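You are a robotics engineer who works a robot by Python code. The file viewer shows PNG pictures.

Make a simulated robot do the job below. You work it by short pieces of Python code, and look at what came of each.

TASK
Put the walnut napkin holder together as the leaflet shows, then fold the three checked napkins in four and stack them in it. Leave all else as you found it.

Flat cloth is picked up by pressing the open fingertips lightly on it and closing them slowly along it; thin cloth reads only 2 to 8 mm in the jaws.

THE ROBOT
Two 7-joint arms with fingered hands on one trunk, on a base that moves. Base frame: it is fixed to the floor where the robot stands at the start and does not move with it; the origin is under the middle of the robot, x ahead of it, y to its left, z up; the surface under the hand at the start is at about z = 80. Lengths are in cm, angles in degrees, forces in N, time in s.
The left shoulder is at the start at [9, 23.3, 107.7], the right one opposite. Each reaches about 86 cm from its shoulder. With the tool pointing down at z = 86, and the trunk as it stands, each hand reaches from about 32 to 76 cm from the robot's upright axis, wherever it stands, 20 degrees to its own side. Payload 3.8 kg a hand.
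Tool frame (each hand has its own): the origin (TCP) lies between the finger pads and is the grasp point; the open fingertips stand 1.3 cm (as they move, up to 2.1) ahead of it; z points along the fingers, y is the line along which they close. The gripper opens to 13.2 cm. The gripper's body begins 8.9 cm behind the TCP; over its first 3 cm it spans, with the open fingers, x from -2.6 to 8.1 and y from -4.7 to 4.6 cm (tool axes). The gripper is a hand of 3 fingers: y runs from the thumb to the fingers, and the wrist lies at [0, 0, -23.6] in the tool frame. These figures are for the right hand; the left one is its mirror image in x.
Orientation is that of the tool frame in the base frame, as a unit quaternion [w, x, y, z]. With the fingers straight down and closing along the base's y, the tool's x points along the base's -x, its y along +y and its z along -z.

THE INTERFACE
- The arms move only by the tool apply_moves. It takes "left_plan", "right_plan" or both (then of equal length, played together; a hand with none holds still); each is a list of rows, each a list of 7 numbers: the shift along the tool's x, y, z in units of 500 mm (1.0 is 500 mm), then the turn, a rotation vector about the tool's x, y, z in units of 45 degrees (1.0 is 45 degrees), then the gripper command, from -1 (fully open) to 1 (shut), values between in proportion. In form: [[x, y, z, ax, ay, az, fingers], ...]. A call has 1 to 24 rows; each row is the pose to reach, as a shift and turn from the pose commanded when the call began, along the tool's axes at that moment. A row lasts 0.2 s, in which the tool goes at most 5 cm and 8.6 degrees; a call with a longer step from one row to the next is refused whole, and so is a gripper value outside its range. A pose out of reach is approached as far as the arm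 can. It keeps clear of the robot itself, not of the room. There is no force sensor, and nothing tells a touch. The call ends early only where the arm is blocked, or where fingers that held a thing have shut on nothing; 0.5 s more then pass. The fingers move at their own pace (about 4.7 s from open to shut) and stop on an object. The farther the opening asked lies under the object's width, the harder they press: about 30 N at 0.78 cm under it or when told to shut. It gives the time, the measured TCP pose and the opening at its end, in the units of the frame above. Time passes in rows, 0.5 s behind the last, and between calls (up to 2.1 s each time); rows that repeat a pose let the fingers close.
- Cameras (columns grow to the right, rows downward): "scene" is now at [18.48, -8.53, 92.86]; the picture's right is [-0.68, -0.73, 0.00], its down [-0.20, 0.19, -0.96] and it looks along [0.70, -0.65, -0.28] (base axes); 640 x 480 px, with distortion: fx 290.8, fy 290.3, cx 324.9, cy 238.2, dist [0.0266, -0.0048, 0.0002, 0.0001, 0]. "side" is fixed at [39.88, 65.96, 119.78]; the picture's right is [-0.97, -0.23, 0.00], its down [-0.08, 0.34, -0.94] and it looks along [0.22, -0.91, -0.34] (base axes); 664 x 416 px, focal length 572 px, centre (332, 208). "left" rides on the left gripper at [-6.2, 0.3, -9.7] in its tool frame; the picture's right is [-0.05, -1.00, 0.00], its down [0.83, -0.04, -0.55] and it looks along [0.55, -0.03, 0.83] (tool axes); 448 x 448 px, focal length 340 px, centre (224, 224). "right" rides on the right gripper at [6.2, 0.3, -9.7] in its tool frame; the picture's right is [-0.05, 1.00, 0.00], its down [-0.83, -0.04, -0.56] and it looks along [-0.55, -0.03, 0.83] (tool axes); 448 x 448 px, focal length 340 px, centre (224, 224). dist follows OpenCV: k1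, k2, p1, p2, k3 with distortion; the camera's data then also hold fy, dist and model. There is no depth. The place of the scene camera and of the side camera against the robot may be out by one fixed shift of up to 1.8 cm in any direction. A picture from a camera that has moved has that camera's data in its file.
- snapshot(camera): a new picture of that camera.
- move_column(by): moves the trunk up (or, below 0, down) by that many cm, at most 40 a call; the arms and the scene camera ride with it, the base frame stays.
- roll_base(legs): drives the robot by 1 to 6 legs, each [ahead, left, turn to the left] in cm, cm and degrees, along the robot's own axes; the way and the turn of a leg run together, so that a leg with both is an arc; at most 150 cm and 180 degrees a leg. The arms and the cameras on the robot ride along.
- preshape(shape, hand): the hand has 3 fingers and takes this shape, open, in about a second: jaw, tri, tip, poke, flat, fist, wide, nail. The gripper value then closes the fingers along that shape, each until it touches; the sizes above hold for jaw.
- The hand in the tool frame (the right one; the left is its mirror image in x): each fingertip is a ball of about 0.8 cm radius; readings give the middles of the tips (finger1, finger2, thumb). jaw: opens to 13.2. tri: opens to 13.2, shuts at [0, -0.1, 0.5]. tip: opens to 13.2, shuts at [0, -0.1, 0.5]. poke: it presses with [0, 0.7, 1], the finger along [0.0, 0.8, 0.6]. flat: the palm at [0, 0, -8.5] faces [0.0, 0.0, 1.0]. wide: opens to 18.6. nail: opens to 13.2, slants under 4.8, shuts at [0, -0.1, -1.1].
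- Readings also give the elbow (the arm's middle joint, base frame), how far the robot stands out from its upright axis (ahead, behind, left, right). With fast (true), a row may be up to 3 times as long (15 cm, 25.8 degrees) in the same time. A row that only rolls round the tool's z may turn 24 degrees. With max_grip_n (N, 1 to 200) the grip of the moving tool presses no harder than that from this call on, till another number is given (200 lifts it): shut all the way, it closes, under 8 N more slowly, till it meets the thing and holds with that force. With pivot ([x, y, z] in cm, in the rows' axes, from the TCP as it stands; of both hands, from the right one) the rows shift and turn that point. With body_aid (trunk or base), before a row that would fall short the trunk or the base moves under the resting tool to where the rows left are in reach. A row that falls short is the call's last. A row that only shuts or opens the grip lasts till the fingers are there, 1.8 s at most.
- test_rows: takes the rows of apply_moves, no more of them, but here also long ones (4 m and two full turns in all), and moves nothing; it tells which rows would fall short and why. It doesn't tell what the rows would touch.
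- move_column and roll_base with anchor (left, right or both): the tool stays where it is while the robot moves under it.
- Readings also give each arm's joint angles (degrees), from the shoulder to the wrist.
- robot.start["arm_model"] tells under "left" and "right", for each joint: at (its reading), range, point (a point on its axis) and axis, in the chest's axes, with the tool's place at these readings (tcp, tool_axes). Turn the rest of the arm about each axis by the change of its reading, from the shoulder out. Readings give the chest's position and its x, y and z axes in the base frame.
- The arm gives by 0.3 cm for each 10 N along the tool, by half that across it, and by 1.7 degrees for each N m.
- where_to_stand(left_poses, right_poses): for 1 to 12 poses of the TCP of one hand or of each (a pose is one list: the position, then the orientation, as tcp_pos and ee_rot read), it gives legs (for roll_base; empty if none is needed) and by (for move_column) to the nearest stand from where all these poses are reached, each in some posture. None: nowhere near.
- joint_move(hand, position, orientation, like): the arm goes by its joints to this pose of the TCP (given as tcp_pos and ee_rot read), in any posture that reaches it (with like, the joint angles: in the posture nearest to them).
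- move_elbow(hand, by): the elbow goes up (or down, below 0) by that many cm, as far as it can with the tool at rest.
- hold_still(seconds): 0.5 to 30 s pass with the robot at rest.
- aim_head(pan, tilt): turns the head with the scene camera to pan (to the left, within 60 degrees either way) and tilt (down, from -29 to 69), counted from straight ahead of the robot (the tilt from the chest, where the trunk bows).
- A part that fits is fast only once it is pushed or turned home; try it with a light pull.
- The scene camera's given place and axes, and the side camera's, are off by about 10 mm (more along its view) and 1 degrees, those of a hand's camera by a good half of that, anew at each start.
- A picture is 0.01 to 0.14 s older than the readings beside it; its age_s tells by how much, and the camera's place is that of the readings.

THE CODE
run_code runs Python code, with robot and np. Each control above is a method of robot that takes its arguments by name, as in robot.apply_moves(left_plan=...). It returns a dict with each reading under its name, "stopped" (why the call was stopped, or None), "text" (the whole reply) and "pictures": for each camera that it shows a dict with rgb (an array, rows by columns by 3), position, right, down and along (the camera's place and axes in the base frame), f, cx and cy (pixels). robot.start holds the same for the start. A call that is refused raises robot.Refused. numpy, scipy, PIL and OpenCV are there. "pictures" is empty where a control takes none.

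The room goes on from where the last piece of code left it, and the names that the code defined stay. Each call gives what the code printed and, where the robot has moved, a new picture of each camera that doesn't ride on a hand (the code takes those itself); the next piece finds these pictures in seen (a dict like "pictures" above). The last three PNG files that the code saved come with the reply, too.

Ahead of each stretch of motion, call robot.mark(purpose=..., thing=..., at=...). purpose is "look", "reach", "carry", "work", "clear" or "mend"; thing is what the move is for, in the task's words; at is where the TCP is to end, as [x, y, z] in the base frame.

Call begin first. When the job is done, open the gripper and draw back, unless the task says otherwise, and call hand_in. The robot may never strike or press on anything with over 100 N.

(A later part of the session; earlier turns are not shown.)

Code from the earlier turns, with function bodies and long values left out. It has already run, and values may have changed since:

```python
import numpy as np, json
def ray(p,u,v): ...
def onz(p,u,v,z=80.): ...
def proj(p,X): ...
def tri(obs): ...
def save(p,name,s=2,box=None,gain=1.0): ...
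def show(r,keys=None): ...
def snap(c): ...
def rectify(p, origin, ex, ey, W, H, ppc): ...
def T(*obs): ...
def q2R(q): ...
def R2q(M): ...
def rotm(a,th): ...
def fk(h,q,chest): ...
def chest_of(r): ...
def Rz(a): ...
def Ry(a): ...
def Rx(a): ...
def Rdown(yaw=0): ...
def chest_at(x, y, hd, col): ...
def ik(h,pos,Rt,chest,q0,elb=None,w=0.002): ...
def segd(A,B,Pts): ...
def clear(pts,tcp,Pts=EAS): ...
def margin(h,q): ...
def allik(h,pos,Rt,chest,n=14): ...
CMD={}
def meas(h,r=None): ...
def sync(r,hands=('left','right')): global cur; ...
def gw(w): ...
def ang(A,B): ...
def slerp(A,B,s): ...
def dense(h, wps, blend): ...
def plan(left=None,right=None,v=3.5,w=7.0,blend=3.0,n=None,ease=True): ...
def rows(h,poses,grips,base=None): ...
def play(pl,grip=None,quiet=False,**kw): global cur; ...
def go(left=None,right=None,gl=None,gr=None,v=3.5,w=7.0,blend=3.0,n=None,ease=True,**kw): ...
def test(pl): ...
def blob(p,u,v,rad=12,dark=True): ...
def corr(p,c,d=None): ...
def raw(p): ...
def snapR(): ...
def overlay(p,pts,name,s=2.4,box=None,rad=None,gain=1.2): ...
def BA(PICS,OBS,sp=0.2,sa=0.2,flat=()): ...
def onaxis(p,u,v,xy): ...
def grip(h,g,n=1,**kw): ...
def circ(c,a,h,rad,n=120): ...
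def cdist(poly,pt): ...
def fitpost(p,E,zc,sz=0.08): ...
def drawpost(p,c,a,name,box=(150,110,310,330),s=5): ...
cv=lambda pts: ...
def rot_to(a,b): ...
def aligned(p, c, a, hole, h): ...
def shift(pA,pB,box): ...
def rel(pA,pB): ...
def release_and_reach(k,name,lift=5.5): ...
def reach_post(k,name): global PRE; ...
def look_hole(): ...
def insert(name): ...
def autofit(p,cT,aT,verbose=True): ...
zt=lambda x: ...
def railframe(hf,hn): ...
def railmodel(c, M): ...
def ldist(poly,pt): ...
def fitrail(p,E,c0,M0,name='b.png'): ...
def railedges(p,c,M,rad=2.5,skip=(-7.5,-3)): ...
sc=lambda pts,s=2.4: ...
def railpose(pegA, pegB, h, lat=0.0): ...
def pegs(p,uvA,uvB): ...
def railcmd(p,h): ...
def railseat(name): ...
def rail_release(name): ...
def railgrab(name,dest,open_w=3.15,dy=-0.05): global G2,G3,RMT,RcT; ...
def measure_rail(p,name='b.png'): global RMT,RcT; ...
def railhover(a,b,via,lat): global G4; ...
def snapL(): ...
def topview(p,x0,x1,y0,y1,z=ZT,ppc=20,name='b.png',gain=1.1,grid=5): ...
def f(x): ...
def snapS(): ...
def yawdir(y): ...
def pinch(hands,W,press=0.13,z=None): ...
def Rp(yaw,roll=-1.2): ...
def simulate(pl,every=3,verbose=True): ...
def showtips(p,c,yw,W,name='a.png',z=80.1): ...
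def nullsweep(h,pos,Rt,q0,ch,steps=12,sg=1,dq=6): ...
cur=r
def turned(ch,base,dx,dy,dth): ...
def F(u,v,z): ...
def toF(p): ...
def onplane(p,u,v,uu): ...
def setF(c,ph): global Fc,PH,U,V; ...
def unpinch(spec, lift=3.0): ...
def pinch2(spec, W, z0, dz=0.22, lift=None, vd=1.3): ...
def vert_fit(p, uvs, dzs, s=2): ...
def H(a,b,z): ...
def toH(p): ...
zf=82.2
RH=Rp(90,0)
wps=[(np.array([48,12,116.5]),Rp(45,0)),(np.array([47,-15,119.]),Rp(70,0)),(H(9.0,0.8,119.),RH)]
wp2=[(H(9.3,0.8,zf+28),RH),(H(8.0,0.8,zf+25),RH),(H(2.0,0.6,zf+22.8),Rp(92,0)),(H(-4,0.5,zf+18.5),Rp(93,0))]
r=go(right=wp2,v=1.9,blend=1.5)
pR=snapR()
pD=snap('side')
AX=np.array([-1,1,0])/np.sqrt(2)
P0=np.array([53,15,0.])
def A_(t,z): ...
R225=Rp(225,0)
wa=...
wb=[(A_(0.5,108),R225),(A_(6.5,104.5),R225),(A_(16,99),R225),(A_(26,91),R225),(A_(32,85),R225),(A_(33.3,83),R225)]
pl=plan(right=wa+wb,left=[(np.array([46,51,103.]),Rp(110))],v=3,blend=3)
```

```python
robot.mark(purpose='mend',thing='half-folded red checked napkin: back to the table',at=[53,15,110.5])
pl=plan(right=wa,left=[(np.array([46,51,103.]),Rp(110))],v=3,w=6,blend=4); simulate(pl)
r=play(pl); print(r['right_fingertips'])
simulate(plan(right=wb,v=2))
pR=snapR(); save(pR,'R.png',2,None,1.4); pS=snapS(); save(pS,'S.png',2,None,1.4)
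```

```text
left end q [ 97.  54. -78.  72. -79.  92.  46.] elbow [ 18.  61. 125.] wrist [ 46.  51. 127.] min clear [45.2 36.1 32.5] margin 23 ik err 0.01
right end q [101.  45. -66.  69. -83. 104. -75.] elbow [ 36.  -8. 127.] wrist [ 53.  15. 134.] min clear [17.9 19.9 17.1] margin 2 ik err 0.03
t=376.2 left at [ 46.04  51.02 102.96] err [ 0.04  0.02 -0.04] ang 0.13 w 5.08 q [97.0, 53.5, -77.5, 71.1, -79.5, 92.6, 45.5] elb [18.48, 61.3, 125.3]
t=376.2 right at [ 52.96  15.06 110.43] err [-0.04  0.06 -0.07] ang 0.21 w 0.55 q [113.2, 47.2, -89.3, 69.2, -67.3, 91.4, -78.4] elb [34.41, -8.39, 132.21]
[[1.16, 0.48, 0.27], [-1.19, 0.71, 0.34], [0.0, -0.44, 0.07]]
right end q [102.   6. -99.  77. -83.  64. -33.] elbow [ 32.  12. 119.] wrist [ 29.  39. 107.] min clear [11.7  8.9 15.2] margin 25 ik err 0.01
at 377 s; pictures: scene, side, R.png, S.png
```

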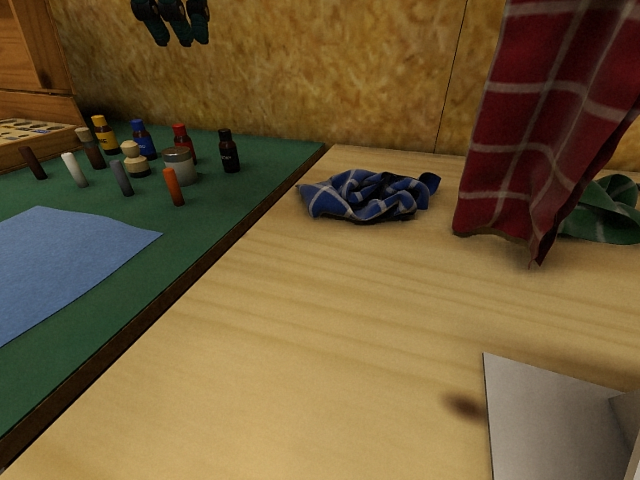

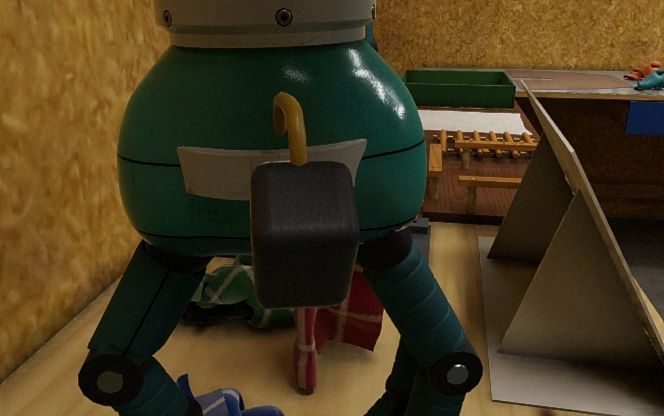

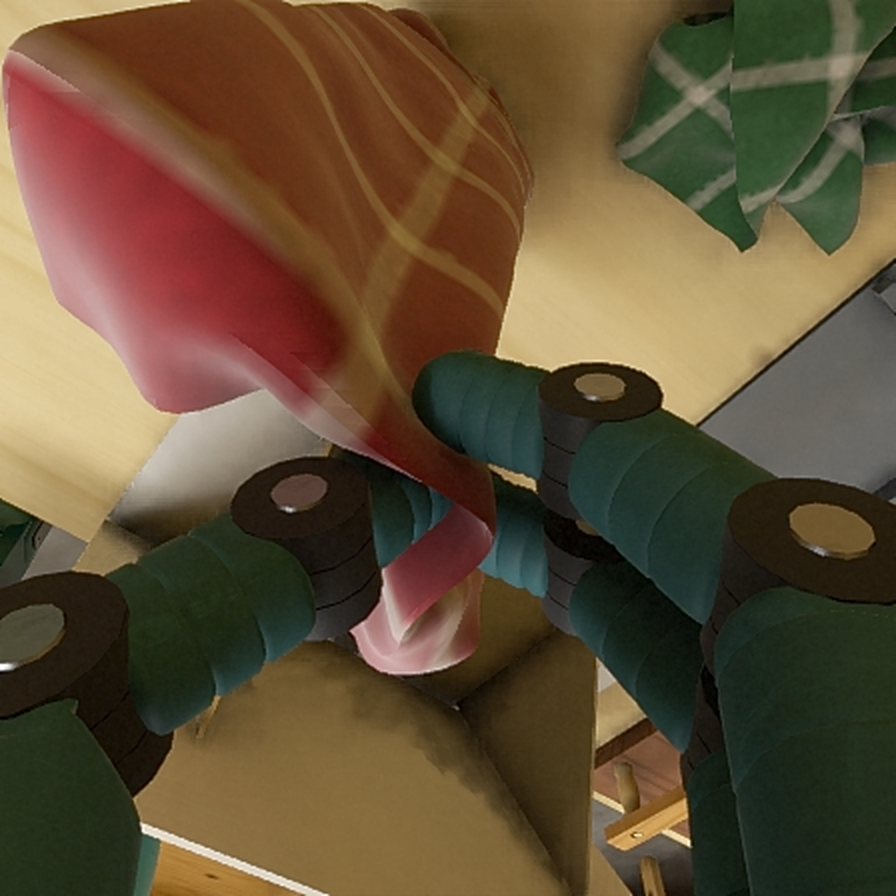

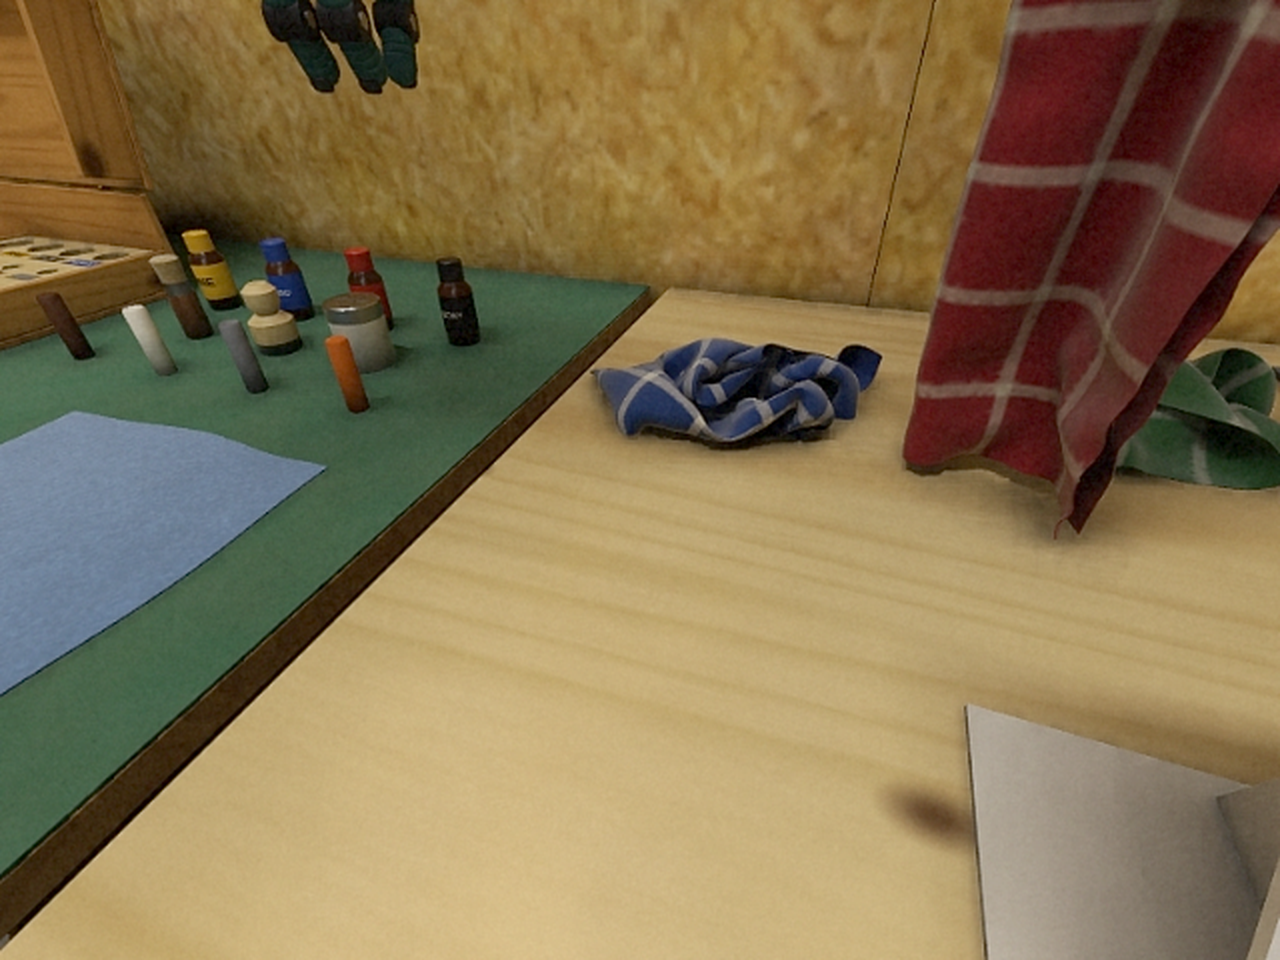

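```python
robot.mark(purpose='mend',thing='half-folded red checked napkin: lay it flat',at=[float(x) for x in A_(33.3,83)])
r=go(right=wb,v=2.0,blend=3); print(r['right_fingertips'])
pR=snapR(); save(pR,'R.png',2,None,1.4); pS=snapS(); save(pS,'S.png',2,None,1.4); pL=snapL(); save(pL,'L.png',2,None,1.4)
```

```text
t=382.7 right at [29.41 38.5  83.01] err [-0.04 -0.05  0.01] ang 0.18 w 0.55 q [102.0, 5.8, -99.4, 76.6, -82.2, 64.1, -33.6] elb [31.92, 11.6, 119.3]
[[1.16, 0.48, 0.27], [-1.19, 0.71, 0.34], [0.0, -0.44, 0.07]]
at 383 s; pictures: scene, side, R.png, S.png, L.png
```

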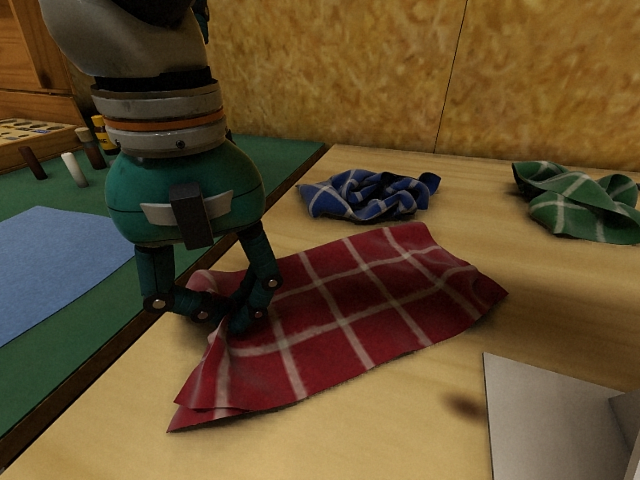

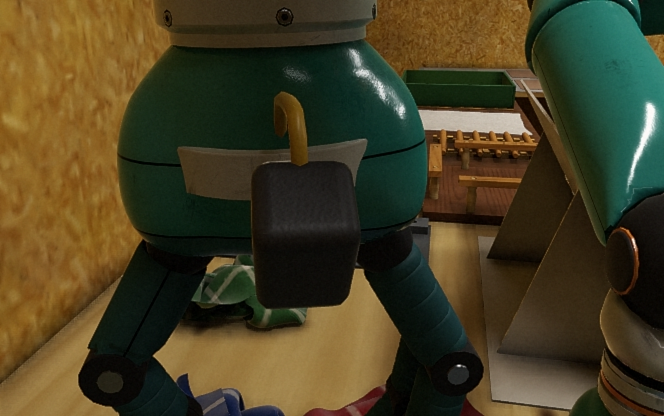

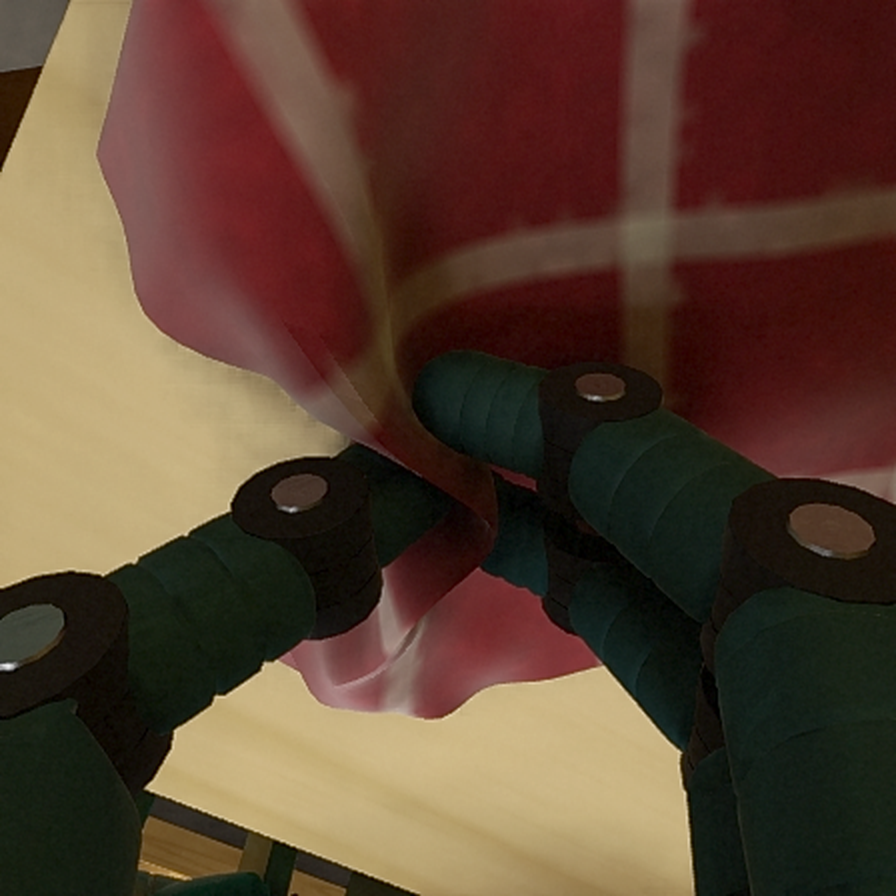

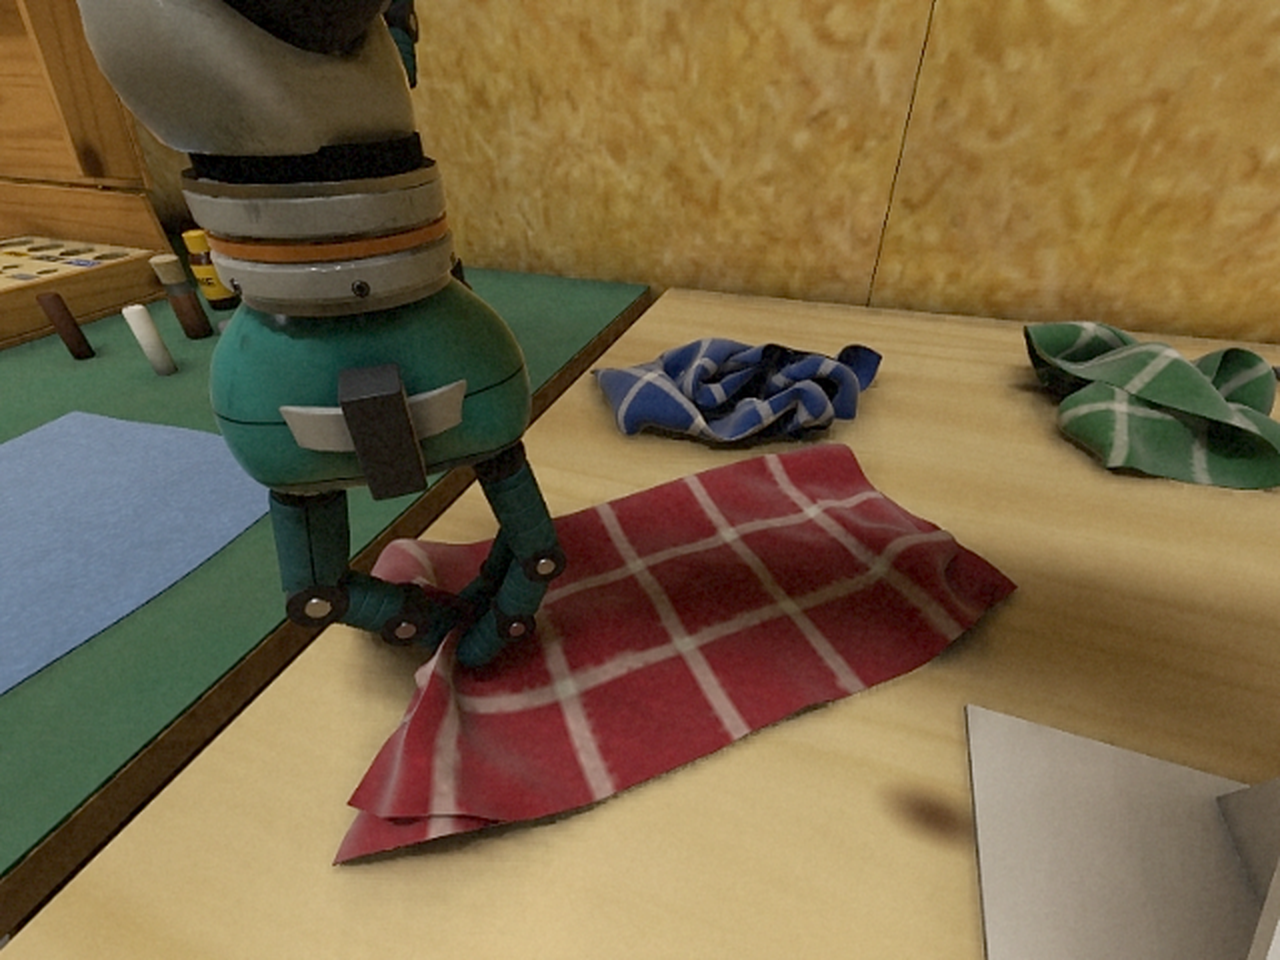

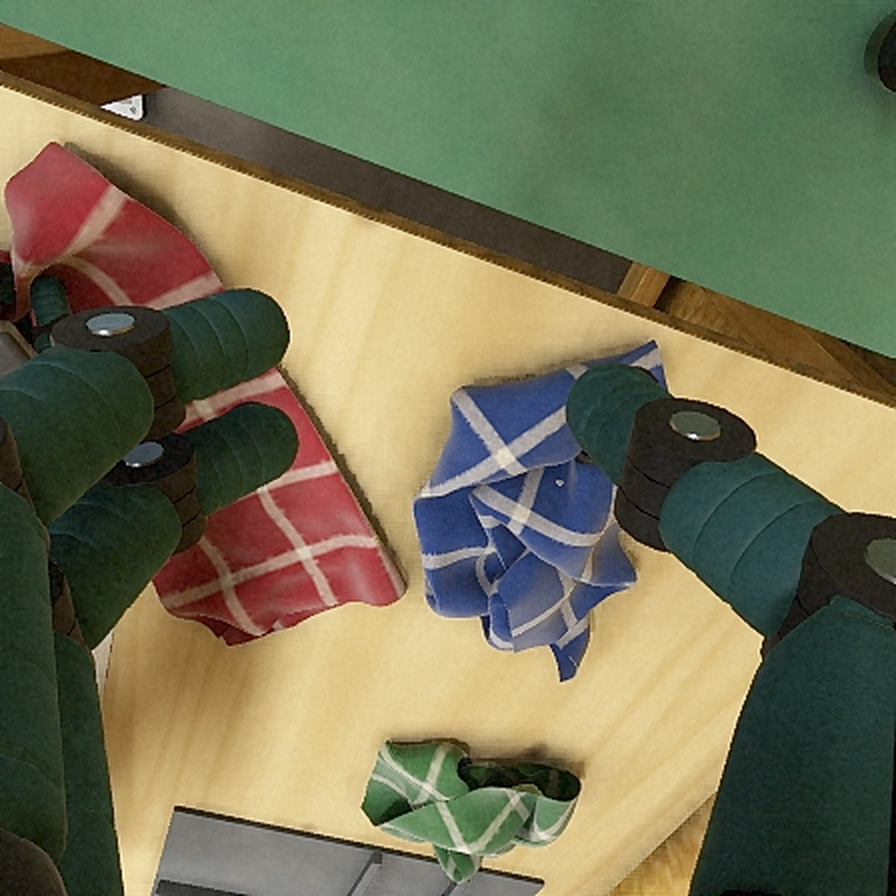

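```python
P=lambda u,v,z=80.5: onz(pS,u/2,v/2,z)
c1=P(850,445,81); c2=P(1017,587,80.3); m1=P(603,503,81); m2=P(740,737,80.4); l1=P(688,477,81); l2=P(855,690,80.4); k1=P(772,456,81); k2=P(958,637,80.4); j2=P(603,795,80.4); h2=P(440,835,80.4)
for n_,p_ in zip('c1 c2 k1 k2 l1 l2 m1 m2 j2 h2'.split(),[c1,c2,k1,k2,l1,l2,m1,m2,j2,h2]): print(n_,p_.round(1))
print('L cam crease corner',onz(pL,402/2,597/2,81),'free',onz(pL,230/2,645/2,80.3),onz(pL,245/2,643/2,80.3))
ax=(h2-k2); print(np.degrees(np.arctan2(ax[1],ax[0])),np.linalg.norm(m1-m2))
topview(pS,18,60,5,50,80.6,22,'b.png',1.4,5); save(pL,'L.png',5,(60,230,230,340),1.5)
```

```text
c1 [54.5 24.2 81. ]
c2 [44.9 14.4 80.3]
k1 [51.  28.8 81. ]
k2 [40.1 17.2 80.4]
l1 [46.5 33.3 81. ]
l2 [35.2 21.4 80.4]
m1 [41.9 37.1 81. ]
m2 [31.1 25.4 80.4]
j2 [26.8 29.5 80.4]
h2 [23.4 34.3 80.4]
L cam crease corner [53.96 24.72 81.  ] free [44.48 14.24 80.3 ] [45.44 14.91 80.3 ]
134.43121642496655 15.962001287682854
at 383 s; pictures: b.png, L.png
```

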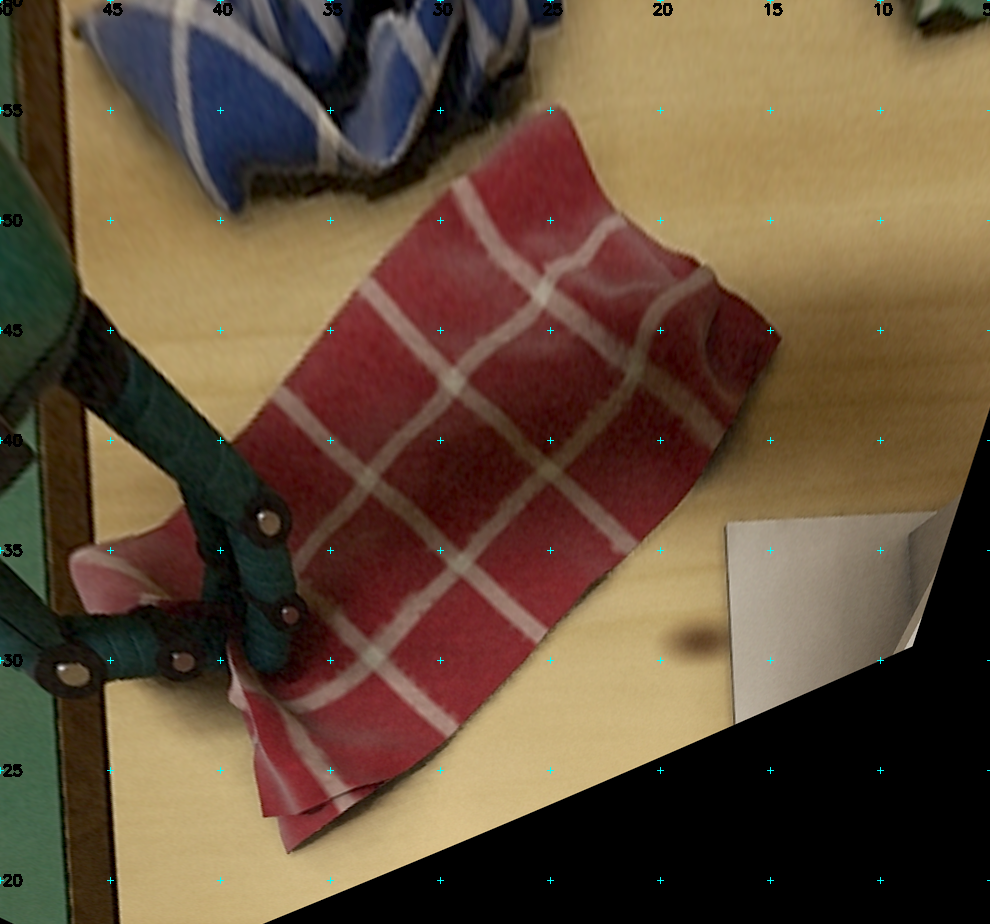

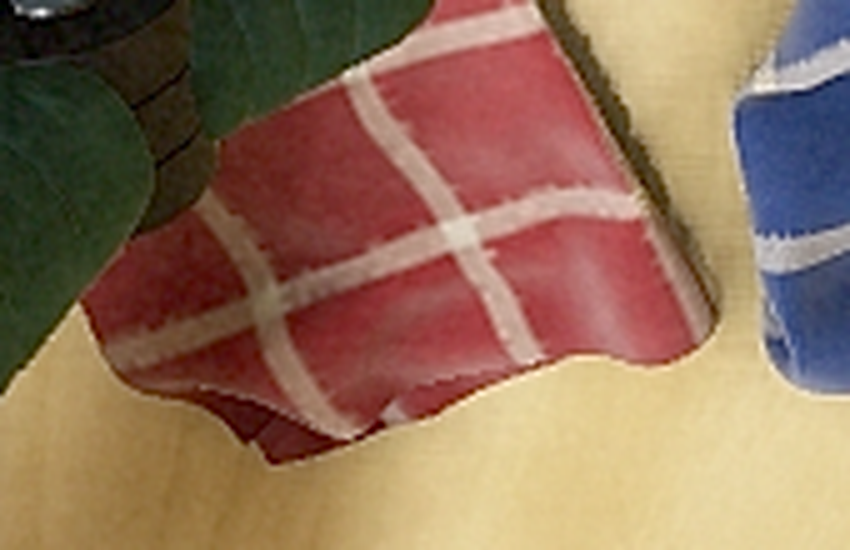

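```python
MD=np.array([np.cos(np.radians(316)),np.sin(np.radians(316)),0]); OC=np.array([37.6,31.0,0])
def S_(s,z): return OC+MD*s+[0,0,z]
wt=[(S_(-8,87),Rdown(226)@Rx(10)),(S_(-3,90),Rdown(226)@Rx(30)),(S_(3,90.3),Rdown(226)@Rx(48)),(S_(8,88),Rdown(226)@Rx(55)),(S_(11.3,85.0),Rdown(226)@Rx(52))]
pl=plan(right=wt,v=1.8,w=6,blend=2); o=simulate(pl); test(pl)
print(S_(11.3,85))
if min(o['right'][0])>7:
    robot.mark(purpose='work',thing='red checked napkin: second fold',at=[float(x) for x in S_(11.3,85)])
    r=play(pl); print(r['right_fingertips'])
    pR=snapR(); save(pR,'R.png',2,None,1.4); pS=snapS(); save(pS,'S.png',3,(210,100,640,400),1.4); pL=snapL(); save(pL,'L.png',2,None,1.4)
```

```text
right end q [  74.   28.  -72.   39.  -47.   86. -109.] elbow [ 35.  -5. 109.] wrist [ 59.  10. 100.] min clear [ 2.6  4.1 15.8] margin 29 ik err 0.0
every row is in reach
right fingertips at the last pose, as now bent (base frame): [[46.6, 24.0, 84.4], [45.0, 22.2, 84.3], [45.6, 23.3, 85.3]]
[45.73 23.15 85.  ]
at 383 s; pictures: scene, side
```

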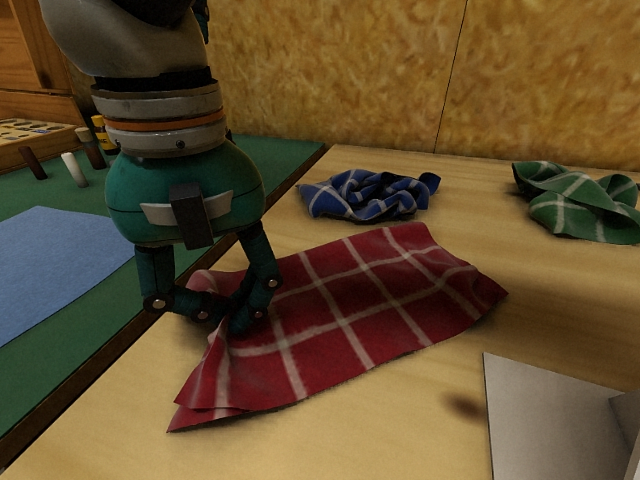

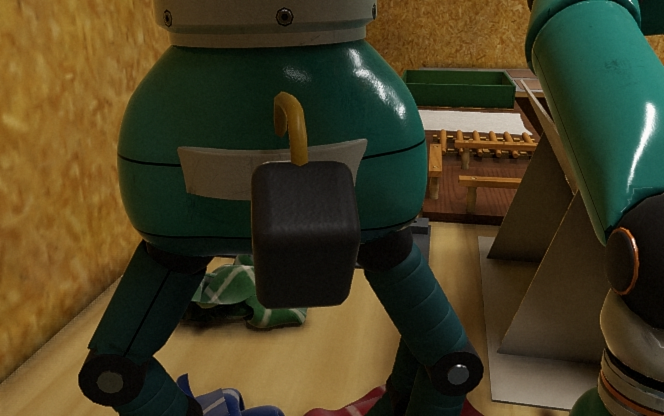

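```python
def simq(h,poses,q,ch=None):
    ch=ch or chest_of(cur); worst=[99,99,99]; mg=99; em=0
    for p,Rr in poses:
        q,e,pts=ik(h,p,Rr,ch,q); worst=np.minimum(worst,clear(pts,p)); mg=min(mg,margin(h,q)); em=max(em,e)
    return q,pts,np.array(worst),round(mg),round(em,2)
ch=chest_of(cur); q0=np.array(cur['right_joint angles'])
starts=nullsweep('right',*CMD['right'],q0,ch,6,1,12)
for tm in (30,40,50):
    wt=[(S_(-8,87),Rdown(226)@Rx(.2*tm)),(S_(-3,90),Rdown(226)@Rx(.6*tm)),(S_(3,90.3),Rdown(226)@Rx(tm)),(S_(8,88),Rdown(226)@Rx(tm)),(S_(11.3,84.5),Rdown(226)@Rx(tm))]
    pl=plan(right=wt,v=1.8,w=6,blend=2)
    for q,e,c,m in starts[::2]+starts[-1:]:
        qe,pts,w_,mg,em=simq('right',pl['right'],q); print(tm,'start elb',e.round(0),'end elb',pts[3].round(0),qe.round(0),w_,mg,em)
```

```text
30 start elb [ 32.  12. 119.] end elb [ 36.  -7. 114.] [ 81.  36. -82.  64. -61.  70. -89.] [ 6.9  7.9 15.7] 31 0.01
30 start elb [ 30.  14. 124.] end elb [ 37.  -6. 116.] [ 87.  36. -94.  64. -50.  65. -93.] [ 9.2 10.3 15.7] 28 0.01
30 start elb [ 28.  16. 127.] end elb [ 37.  -5. 118.] [  92.   35. -104.   64.  -40.   61.  -97.] [11.1 12.1 15.7] 24 0.01
30 start elb [ 26.  17. 128.] end elb [ 37.  -5. 119.] [  94.   35. -109.   64.  -34.   59. -100.] [12.  12.8 15.7] 22 0.01
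40 start elb [ 32.  12. 119.] end elb [ 36.  -7. 111.] [ 77.  34. -77.  54. -54.  76. -98.] [ 4.7  5.8 15.7] 31 0.0
40 start elb [ 30.  14. 124.] end elb [ 36.  -6. 113.] [  82.   34.  -88.   54.  -44.   72. -102.] [ 6.6  7.6 15.7] 28 0.0
40 start elb [ 28.  16. 127.] end elb [ 36.  -6. 115.] [  86.   34.  -98.   54.  -34.   69. -106.] [ 8.2  9.2 15.7] 24 0.0
40 start elb [ 26.  17. 128.] end elb [ 37.  -5. 116.] [  88.   34. -103.   54.  -30.   68. -108.] [ 9.  10.  15.7] 22 0.0
50 start elb [ 32.  12. 119.] end elb [ 35.  -5. 109.] [  74.   29.  -73.   41.  -48.   84. -107.] [ 2.6  4.1 15.8] 31 0.0
50 start elb [ 30.  14. 124.] end elb [ 35.  -5. 110.] [  77.   30.  -83.   42.  -39.   81. -110.] [ 4.   5.2 15.8] 29 0.0
50 start elb [ 28.  16. 127.] end elb [ 36.  -4. 112.] [  80.   30.  -93.   42.  -30.   79. -113.] [ 5.1  6.2 15.8] 25 0.0
50 start elb [ 26.  17. 128.] end elb [ 36.  -4. 112.] [  82.   30.  -97.   42.  -25.   79. -115.] [ 5.6  6.7 15.8] 22 0.0
at 383 s; pictures: none, as the robot has not moved
```

```python
robot.mark(purpose='work',thing='red checked napkin: second fold',at=[float(x) for x in S_(11.3,84.3)])
r=robot.move_elbow(hand='right',by=7); cur=r; print(r['stopped'],r['right_elbow'],r['right_joint angles'],meas('right')[0])
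tm=35
wt=[(S_(-8,87),Rdown(226)@Rx(.2*tm)),(S_(-3,90),Rdown(226)@Rx(.7*tm)),(S_(3,90.3),Rdown(226)@Rx(tm)),(S_(8,88),Rdown(226)@Rx(tm)),(S_(11.3,84.3),Rdown(226)@Rx(tm))]
pl=plan(right=wt,v=1.8,w=6,blend=2); o=simulate(pl)
if min(o['right'][0])>7.5:
    r=play(pl); print(r['right_fingertips'])
    pR=snapR(); save(pR,'R.png',2,None,1.4); pS=snapS(); save(pS,'S.png',3,(210,100,640,400),1.4); pL=snapL(); save(pL,'L.png',2,None,1.4)
```

```text
None [27.79, 16.2, 126.31] [119.3, -0.9, -120.8, 76.0, -52.7, 45.1, -43.3] [29.43 38.55 82.98]
right end q [  88.   35. -100.   59.  -38.   65. -101.] elbow [ 37.  -6. 116.] wrist [ 55.  14. 104.] min clear [ 9.4 10.5 15.7] margin 24 ik err 0.01
t=388.5 right at [45.68 23.19 84.23] err [-0.05  0.04 -0.07] ang 0.35 w 0.53 q [88.0, 34.9, -99.5, 59.1, -38.8, 65.4, -100.8] elb [36.72, -5.7, 116.2]
[[1.18, 0.56, 0.34], [-1.19, 0.71, 0.34], [0.0, -0.44, 0.07]]
at 389 s; pictures: scene, side, R.png, S.png, L.png
```

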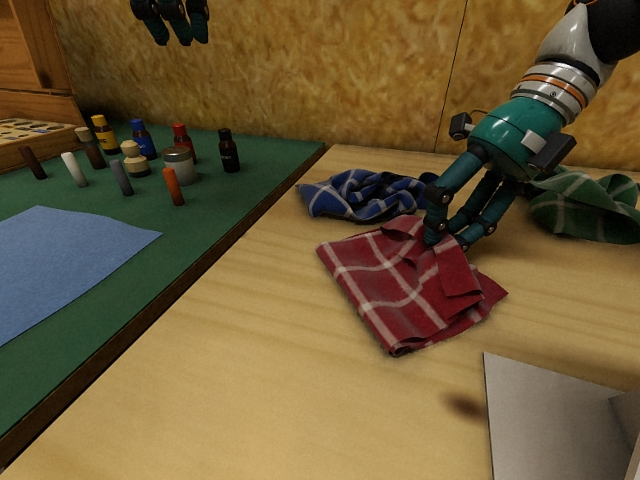

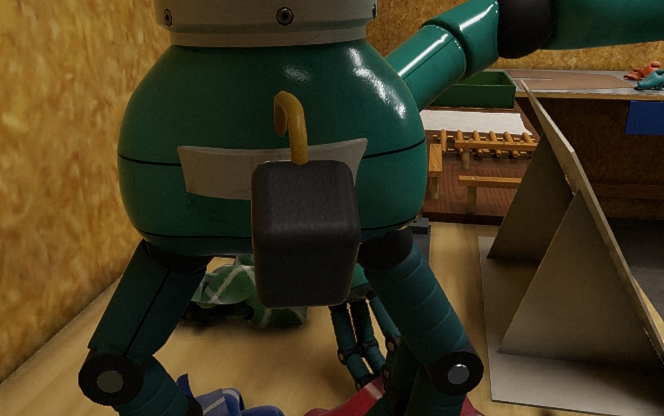

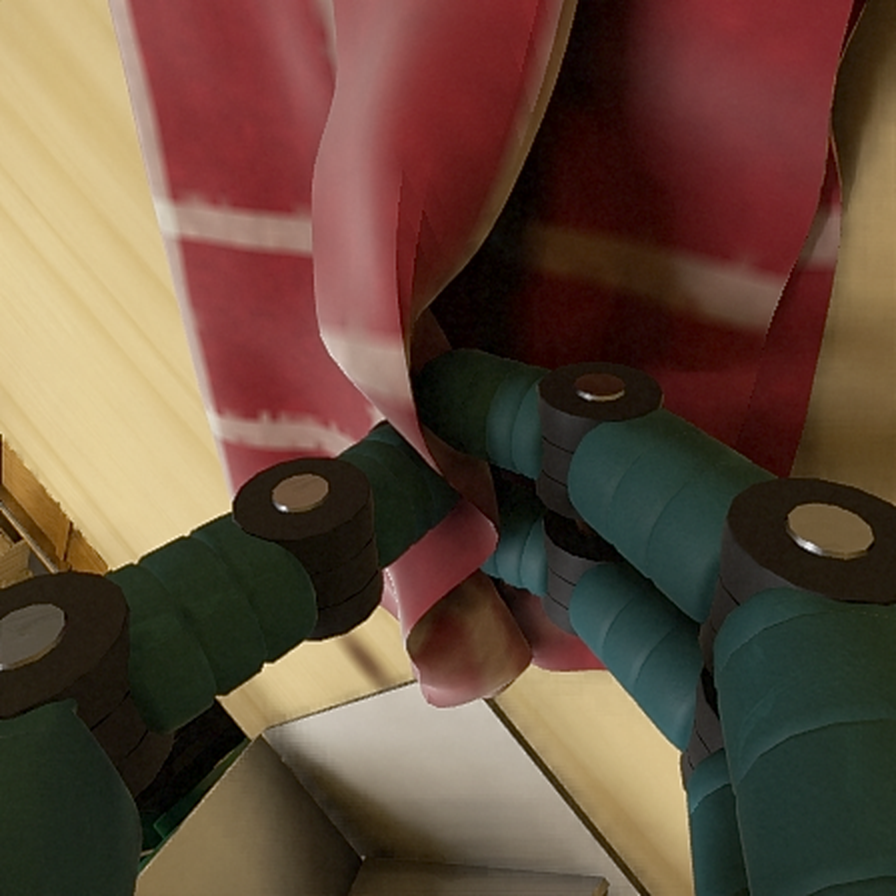

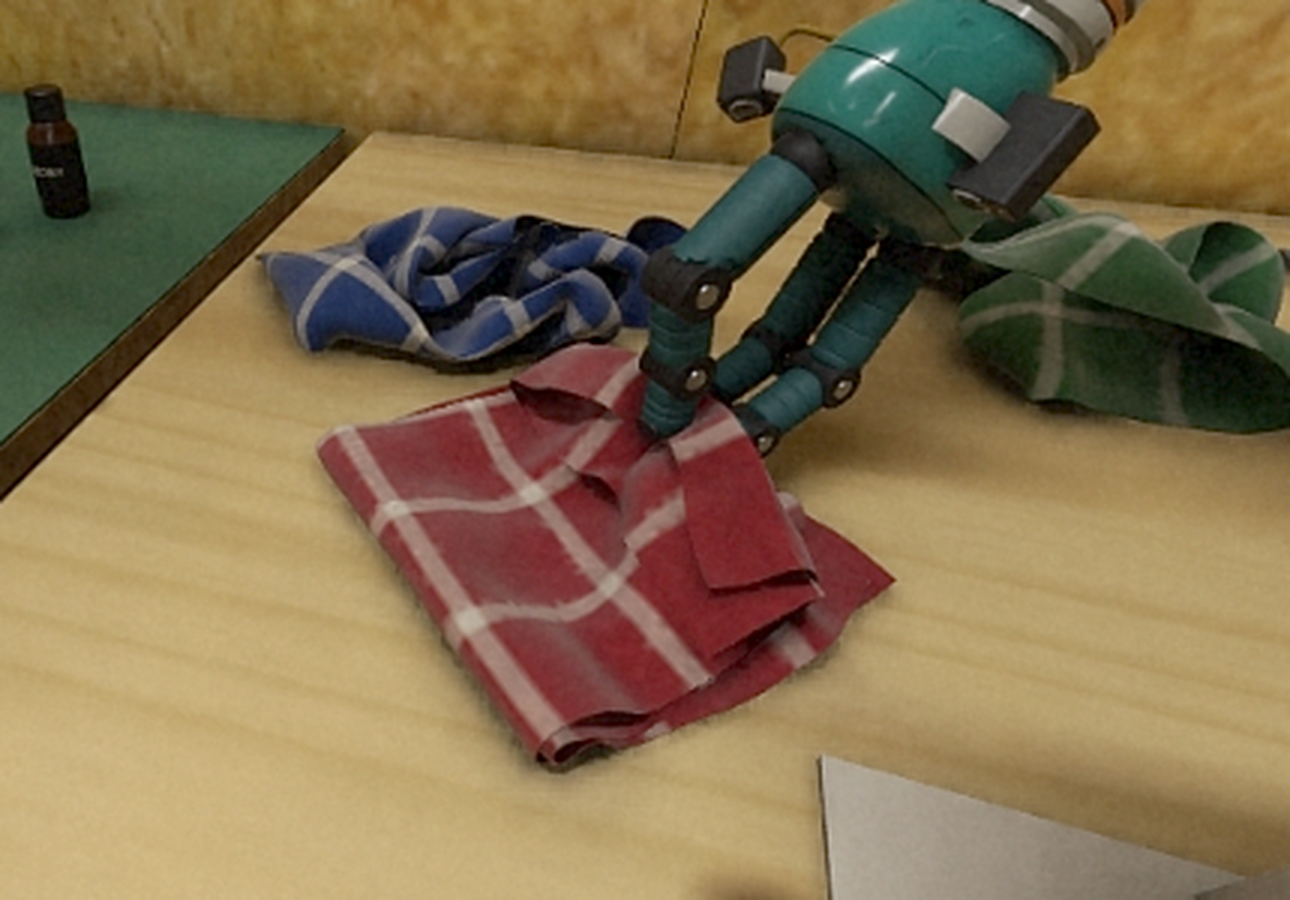

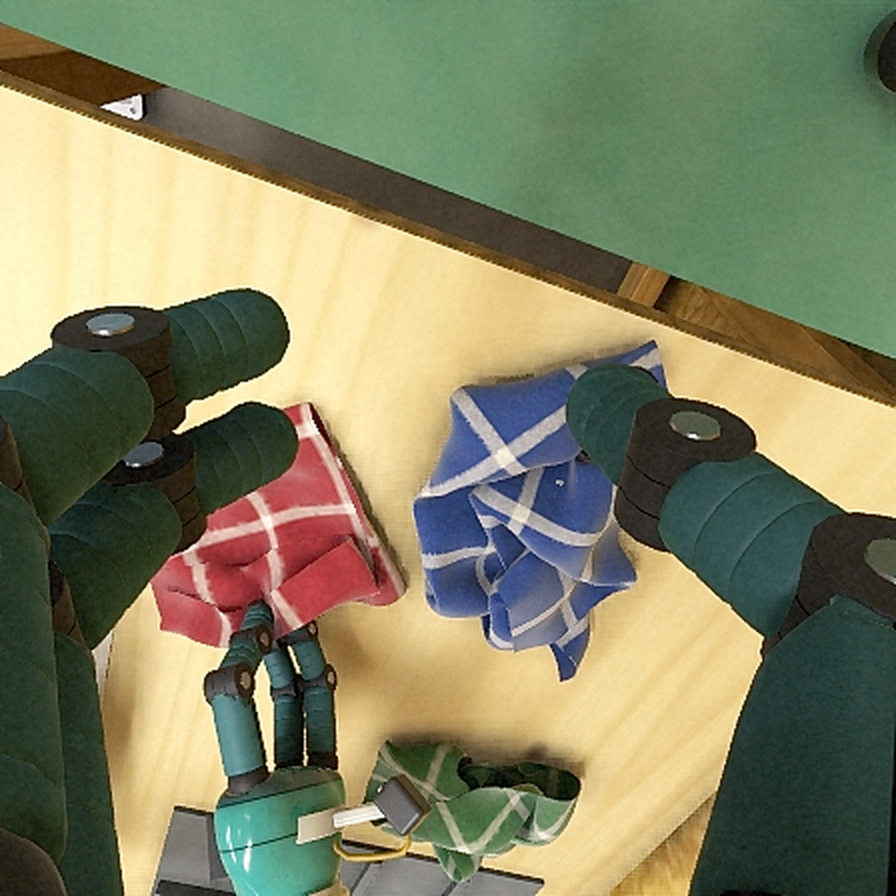

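```python
robot.mark(purpose='clear',thing='red checked napkin: let go of the second fold',at=[float(x) for x in S_(18,91)])
P_=[(S_(11.5,83.6),Rdown(226)@Rx(30)),(S_(11.7,83.3),Rdown(226)@Rx(26)),(S_(12,83.1),Rdown(226)@Rx(22)),(S_(12.8,83.0),Rdown(226)@Rx(18)),(S_(14.2,83.0),Rdown(226)@Rx(14)),(S_(15.6,83.1),Rdown(226)@Rx(10)),(S_(17,83.6),Rdown(226)@Rx(6)),(S_(18,85.5),Rdown(226)@Rx(3)),(S_(18,88.5),Rdown(226)),(S_(17.5,91),Rdown(226))]
pl={'right':P_}; o=simulate(pl)
r=play(pl,{'right':gw(2.4)})
pR=snapR(); save(pR,'R.png',2,None,1.4); pS=snapS(); save(pS,'S.png',3,(210,100,640,400),1.4); pL=snapL(); save(pL,'L.png',4,(50,170,270,350),1.4)
```

```text
right end q [ 112.   36. -118.   77.  -58.   58.  -75.] elbow [ 35.  -3. 129.] wrist [ 50.  19. 115.] min clear [10.2 11.2 19.5] margin 28 ik err 0.0
t=391.1 right at [50.15 18.79 90.94] err [-0.04 -0.05 -0.06] ang 0.25 w 2.42 q [112.8, 35.5, -119.4, 77.1, -56.7, 57.6, -75.2] elb [35.41, -2.6, 129.2]
at 391 s; pictures: scene, side, R.png, S.png, L.png
```

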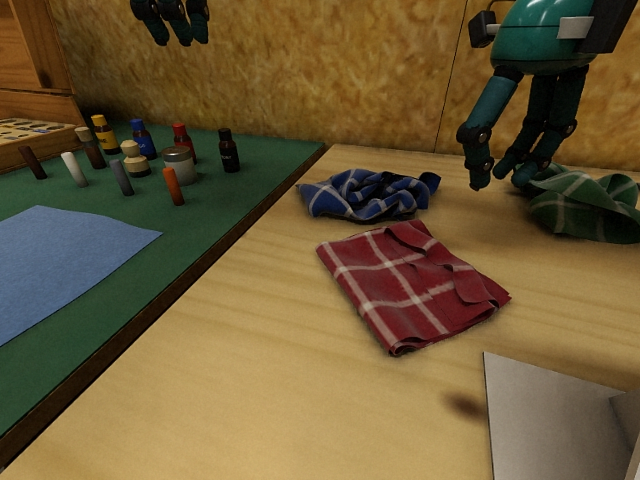

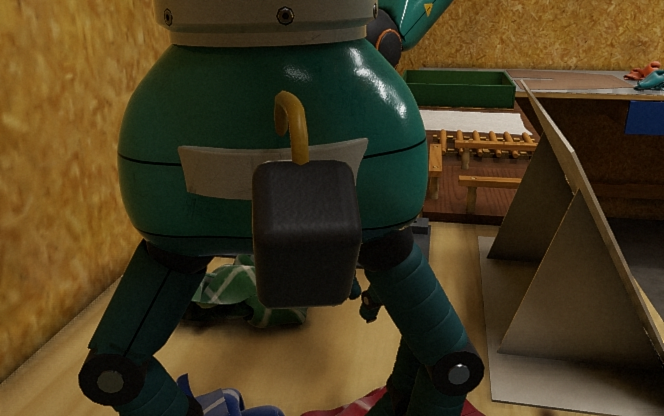

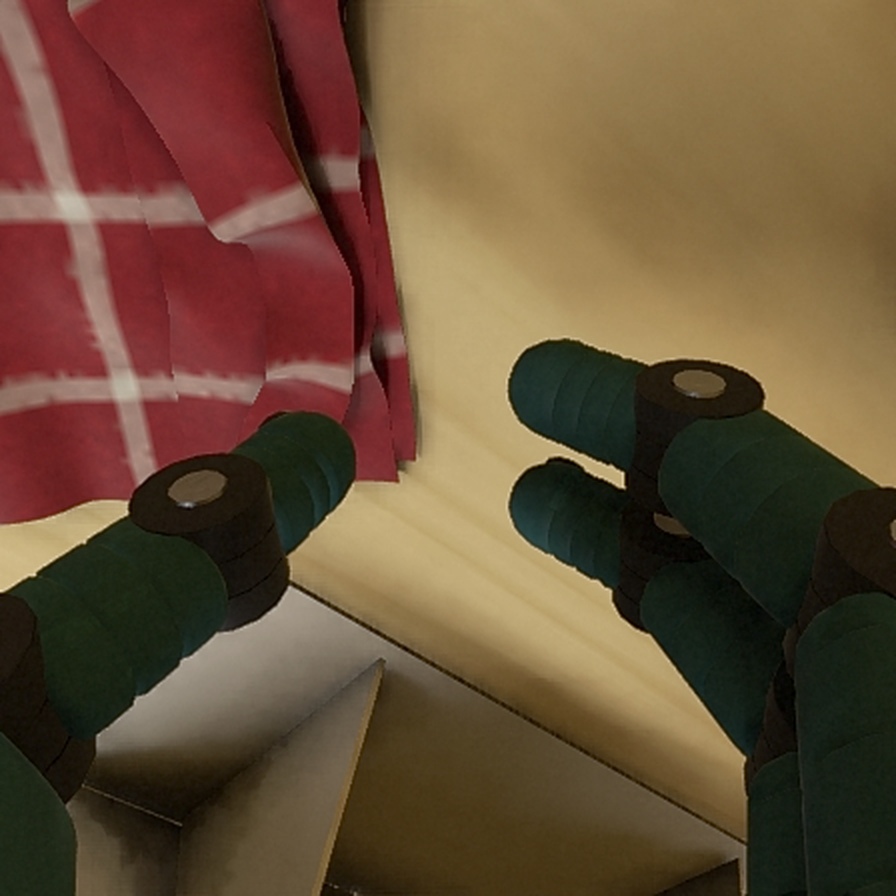

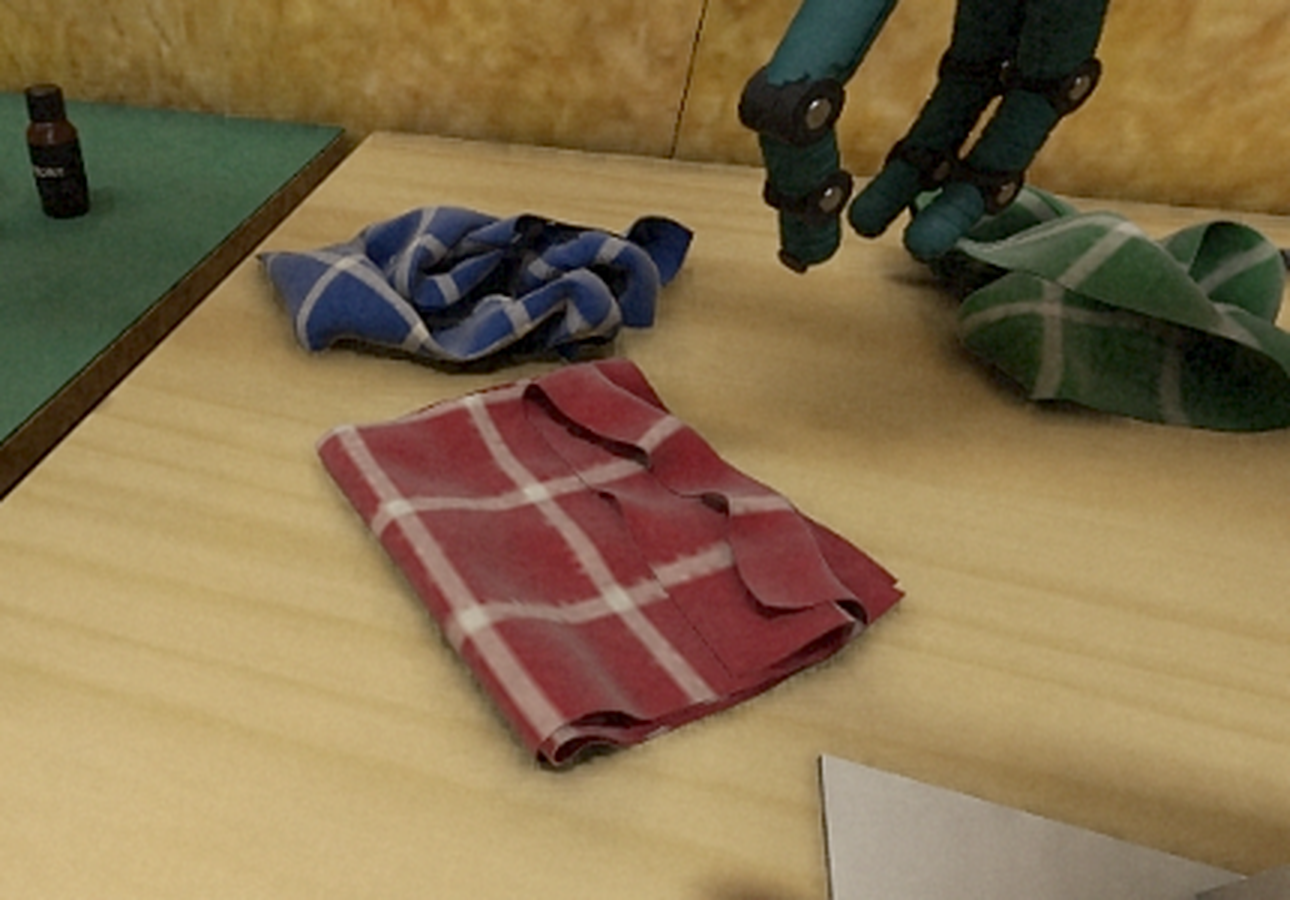

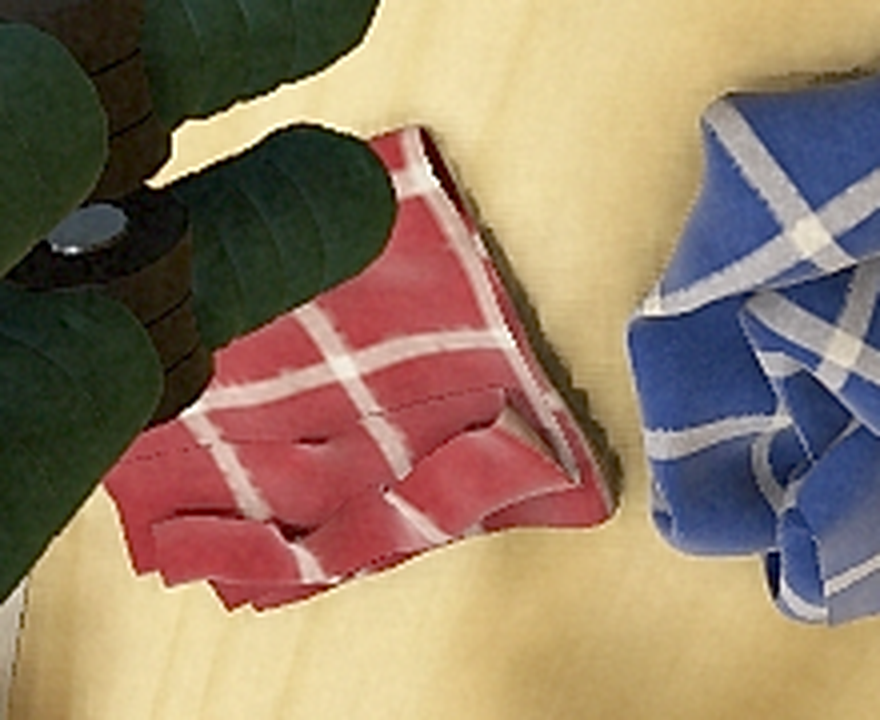

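```python
Pz=lambda u,v,z: onz(pS,210+u/3,100+v/3,z)
f1=Pz(318,447,80.9); f2=Pz(540,757,80.9); print(f1,f2,np.linalg.norm(f1-f2))
e=(f1-f2); aF=float(np.degrees(np.arctan2(e[1],e[0]))); ywG=aF+180; dG=yawdir(ywG); print(ywG,dG)
WG=3.4; midF=(f1+f2)/2; cG=midF+dG*(3.8-2.5); print(cG)
RG=Rp(ywG,-5)
pl=plan(right=[(np.r_[cG[:2],85.5],RG)],v=2.6); o=simulate(plan(right=[(np.r_[cG[:2],85.5],RG),(np.r_[cG[:2],81.2],RG)]))
robot.mark(purpose='reach',thing='fold edge of the folded red checked napkin',at=[float(cG[0]),float(cG[1]),81.4])
if min(o['right'][0])>7.5:
    r=play(pl,{'right':gw(WG)}); print(r['right_fingertips'])
    pR=snapR(); showtips(pR,cG,ywG,WG,'a.png',80.9); pS=snapS(); save(pS,'S.png',3,(210,100,640,400),1.4)
```

```text
[43.08 35.68 80.9 ] [32.75 24.2  80.9 ] 15.440770950664726
228.00232535092977 [ 0.74 -0.67  0.  ]
[38.88 29.07 80.9 ]
right end q [ 113.   12. -124.   81.  -65.   46.  -50.] elbow [ 33.   9. 125.] wrist [ 37.  30. 105.] min clear [17.4  9.6 15.4] margin 23 ik err 0.0
t=393.0 right at [38.91 29.11 85.48] err [ 0.03  0.04 -0.02] ang 0.2 w 3.35 q [117.1, 15.8, -121.8, 83.9, -62.6, 49.1, -50.2] elb [32.6, 8.31, 128.51]
[[1.21, 2.49, 0.43], [-1.16, 2.53, 0.51], [0.09, -2.62, 0.44]]
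at 393 s; pictures: scene, side, a.png, S.png
```

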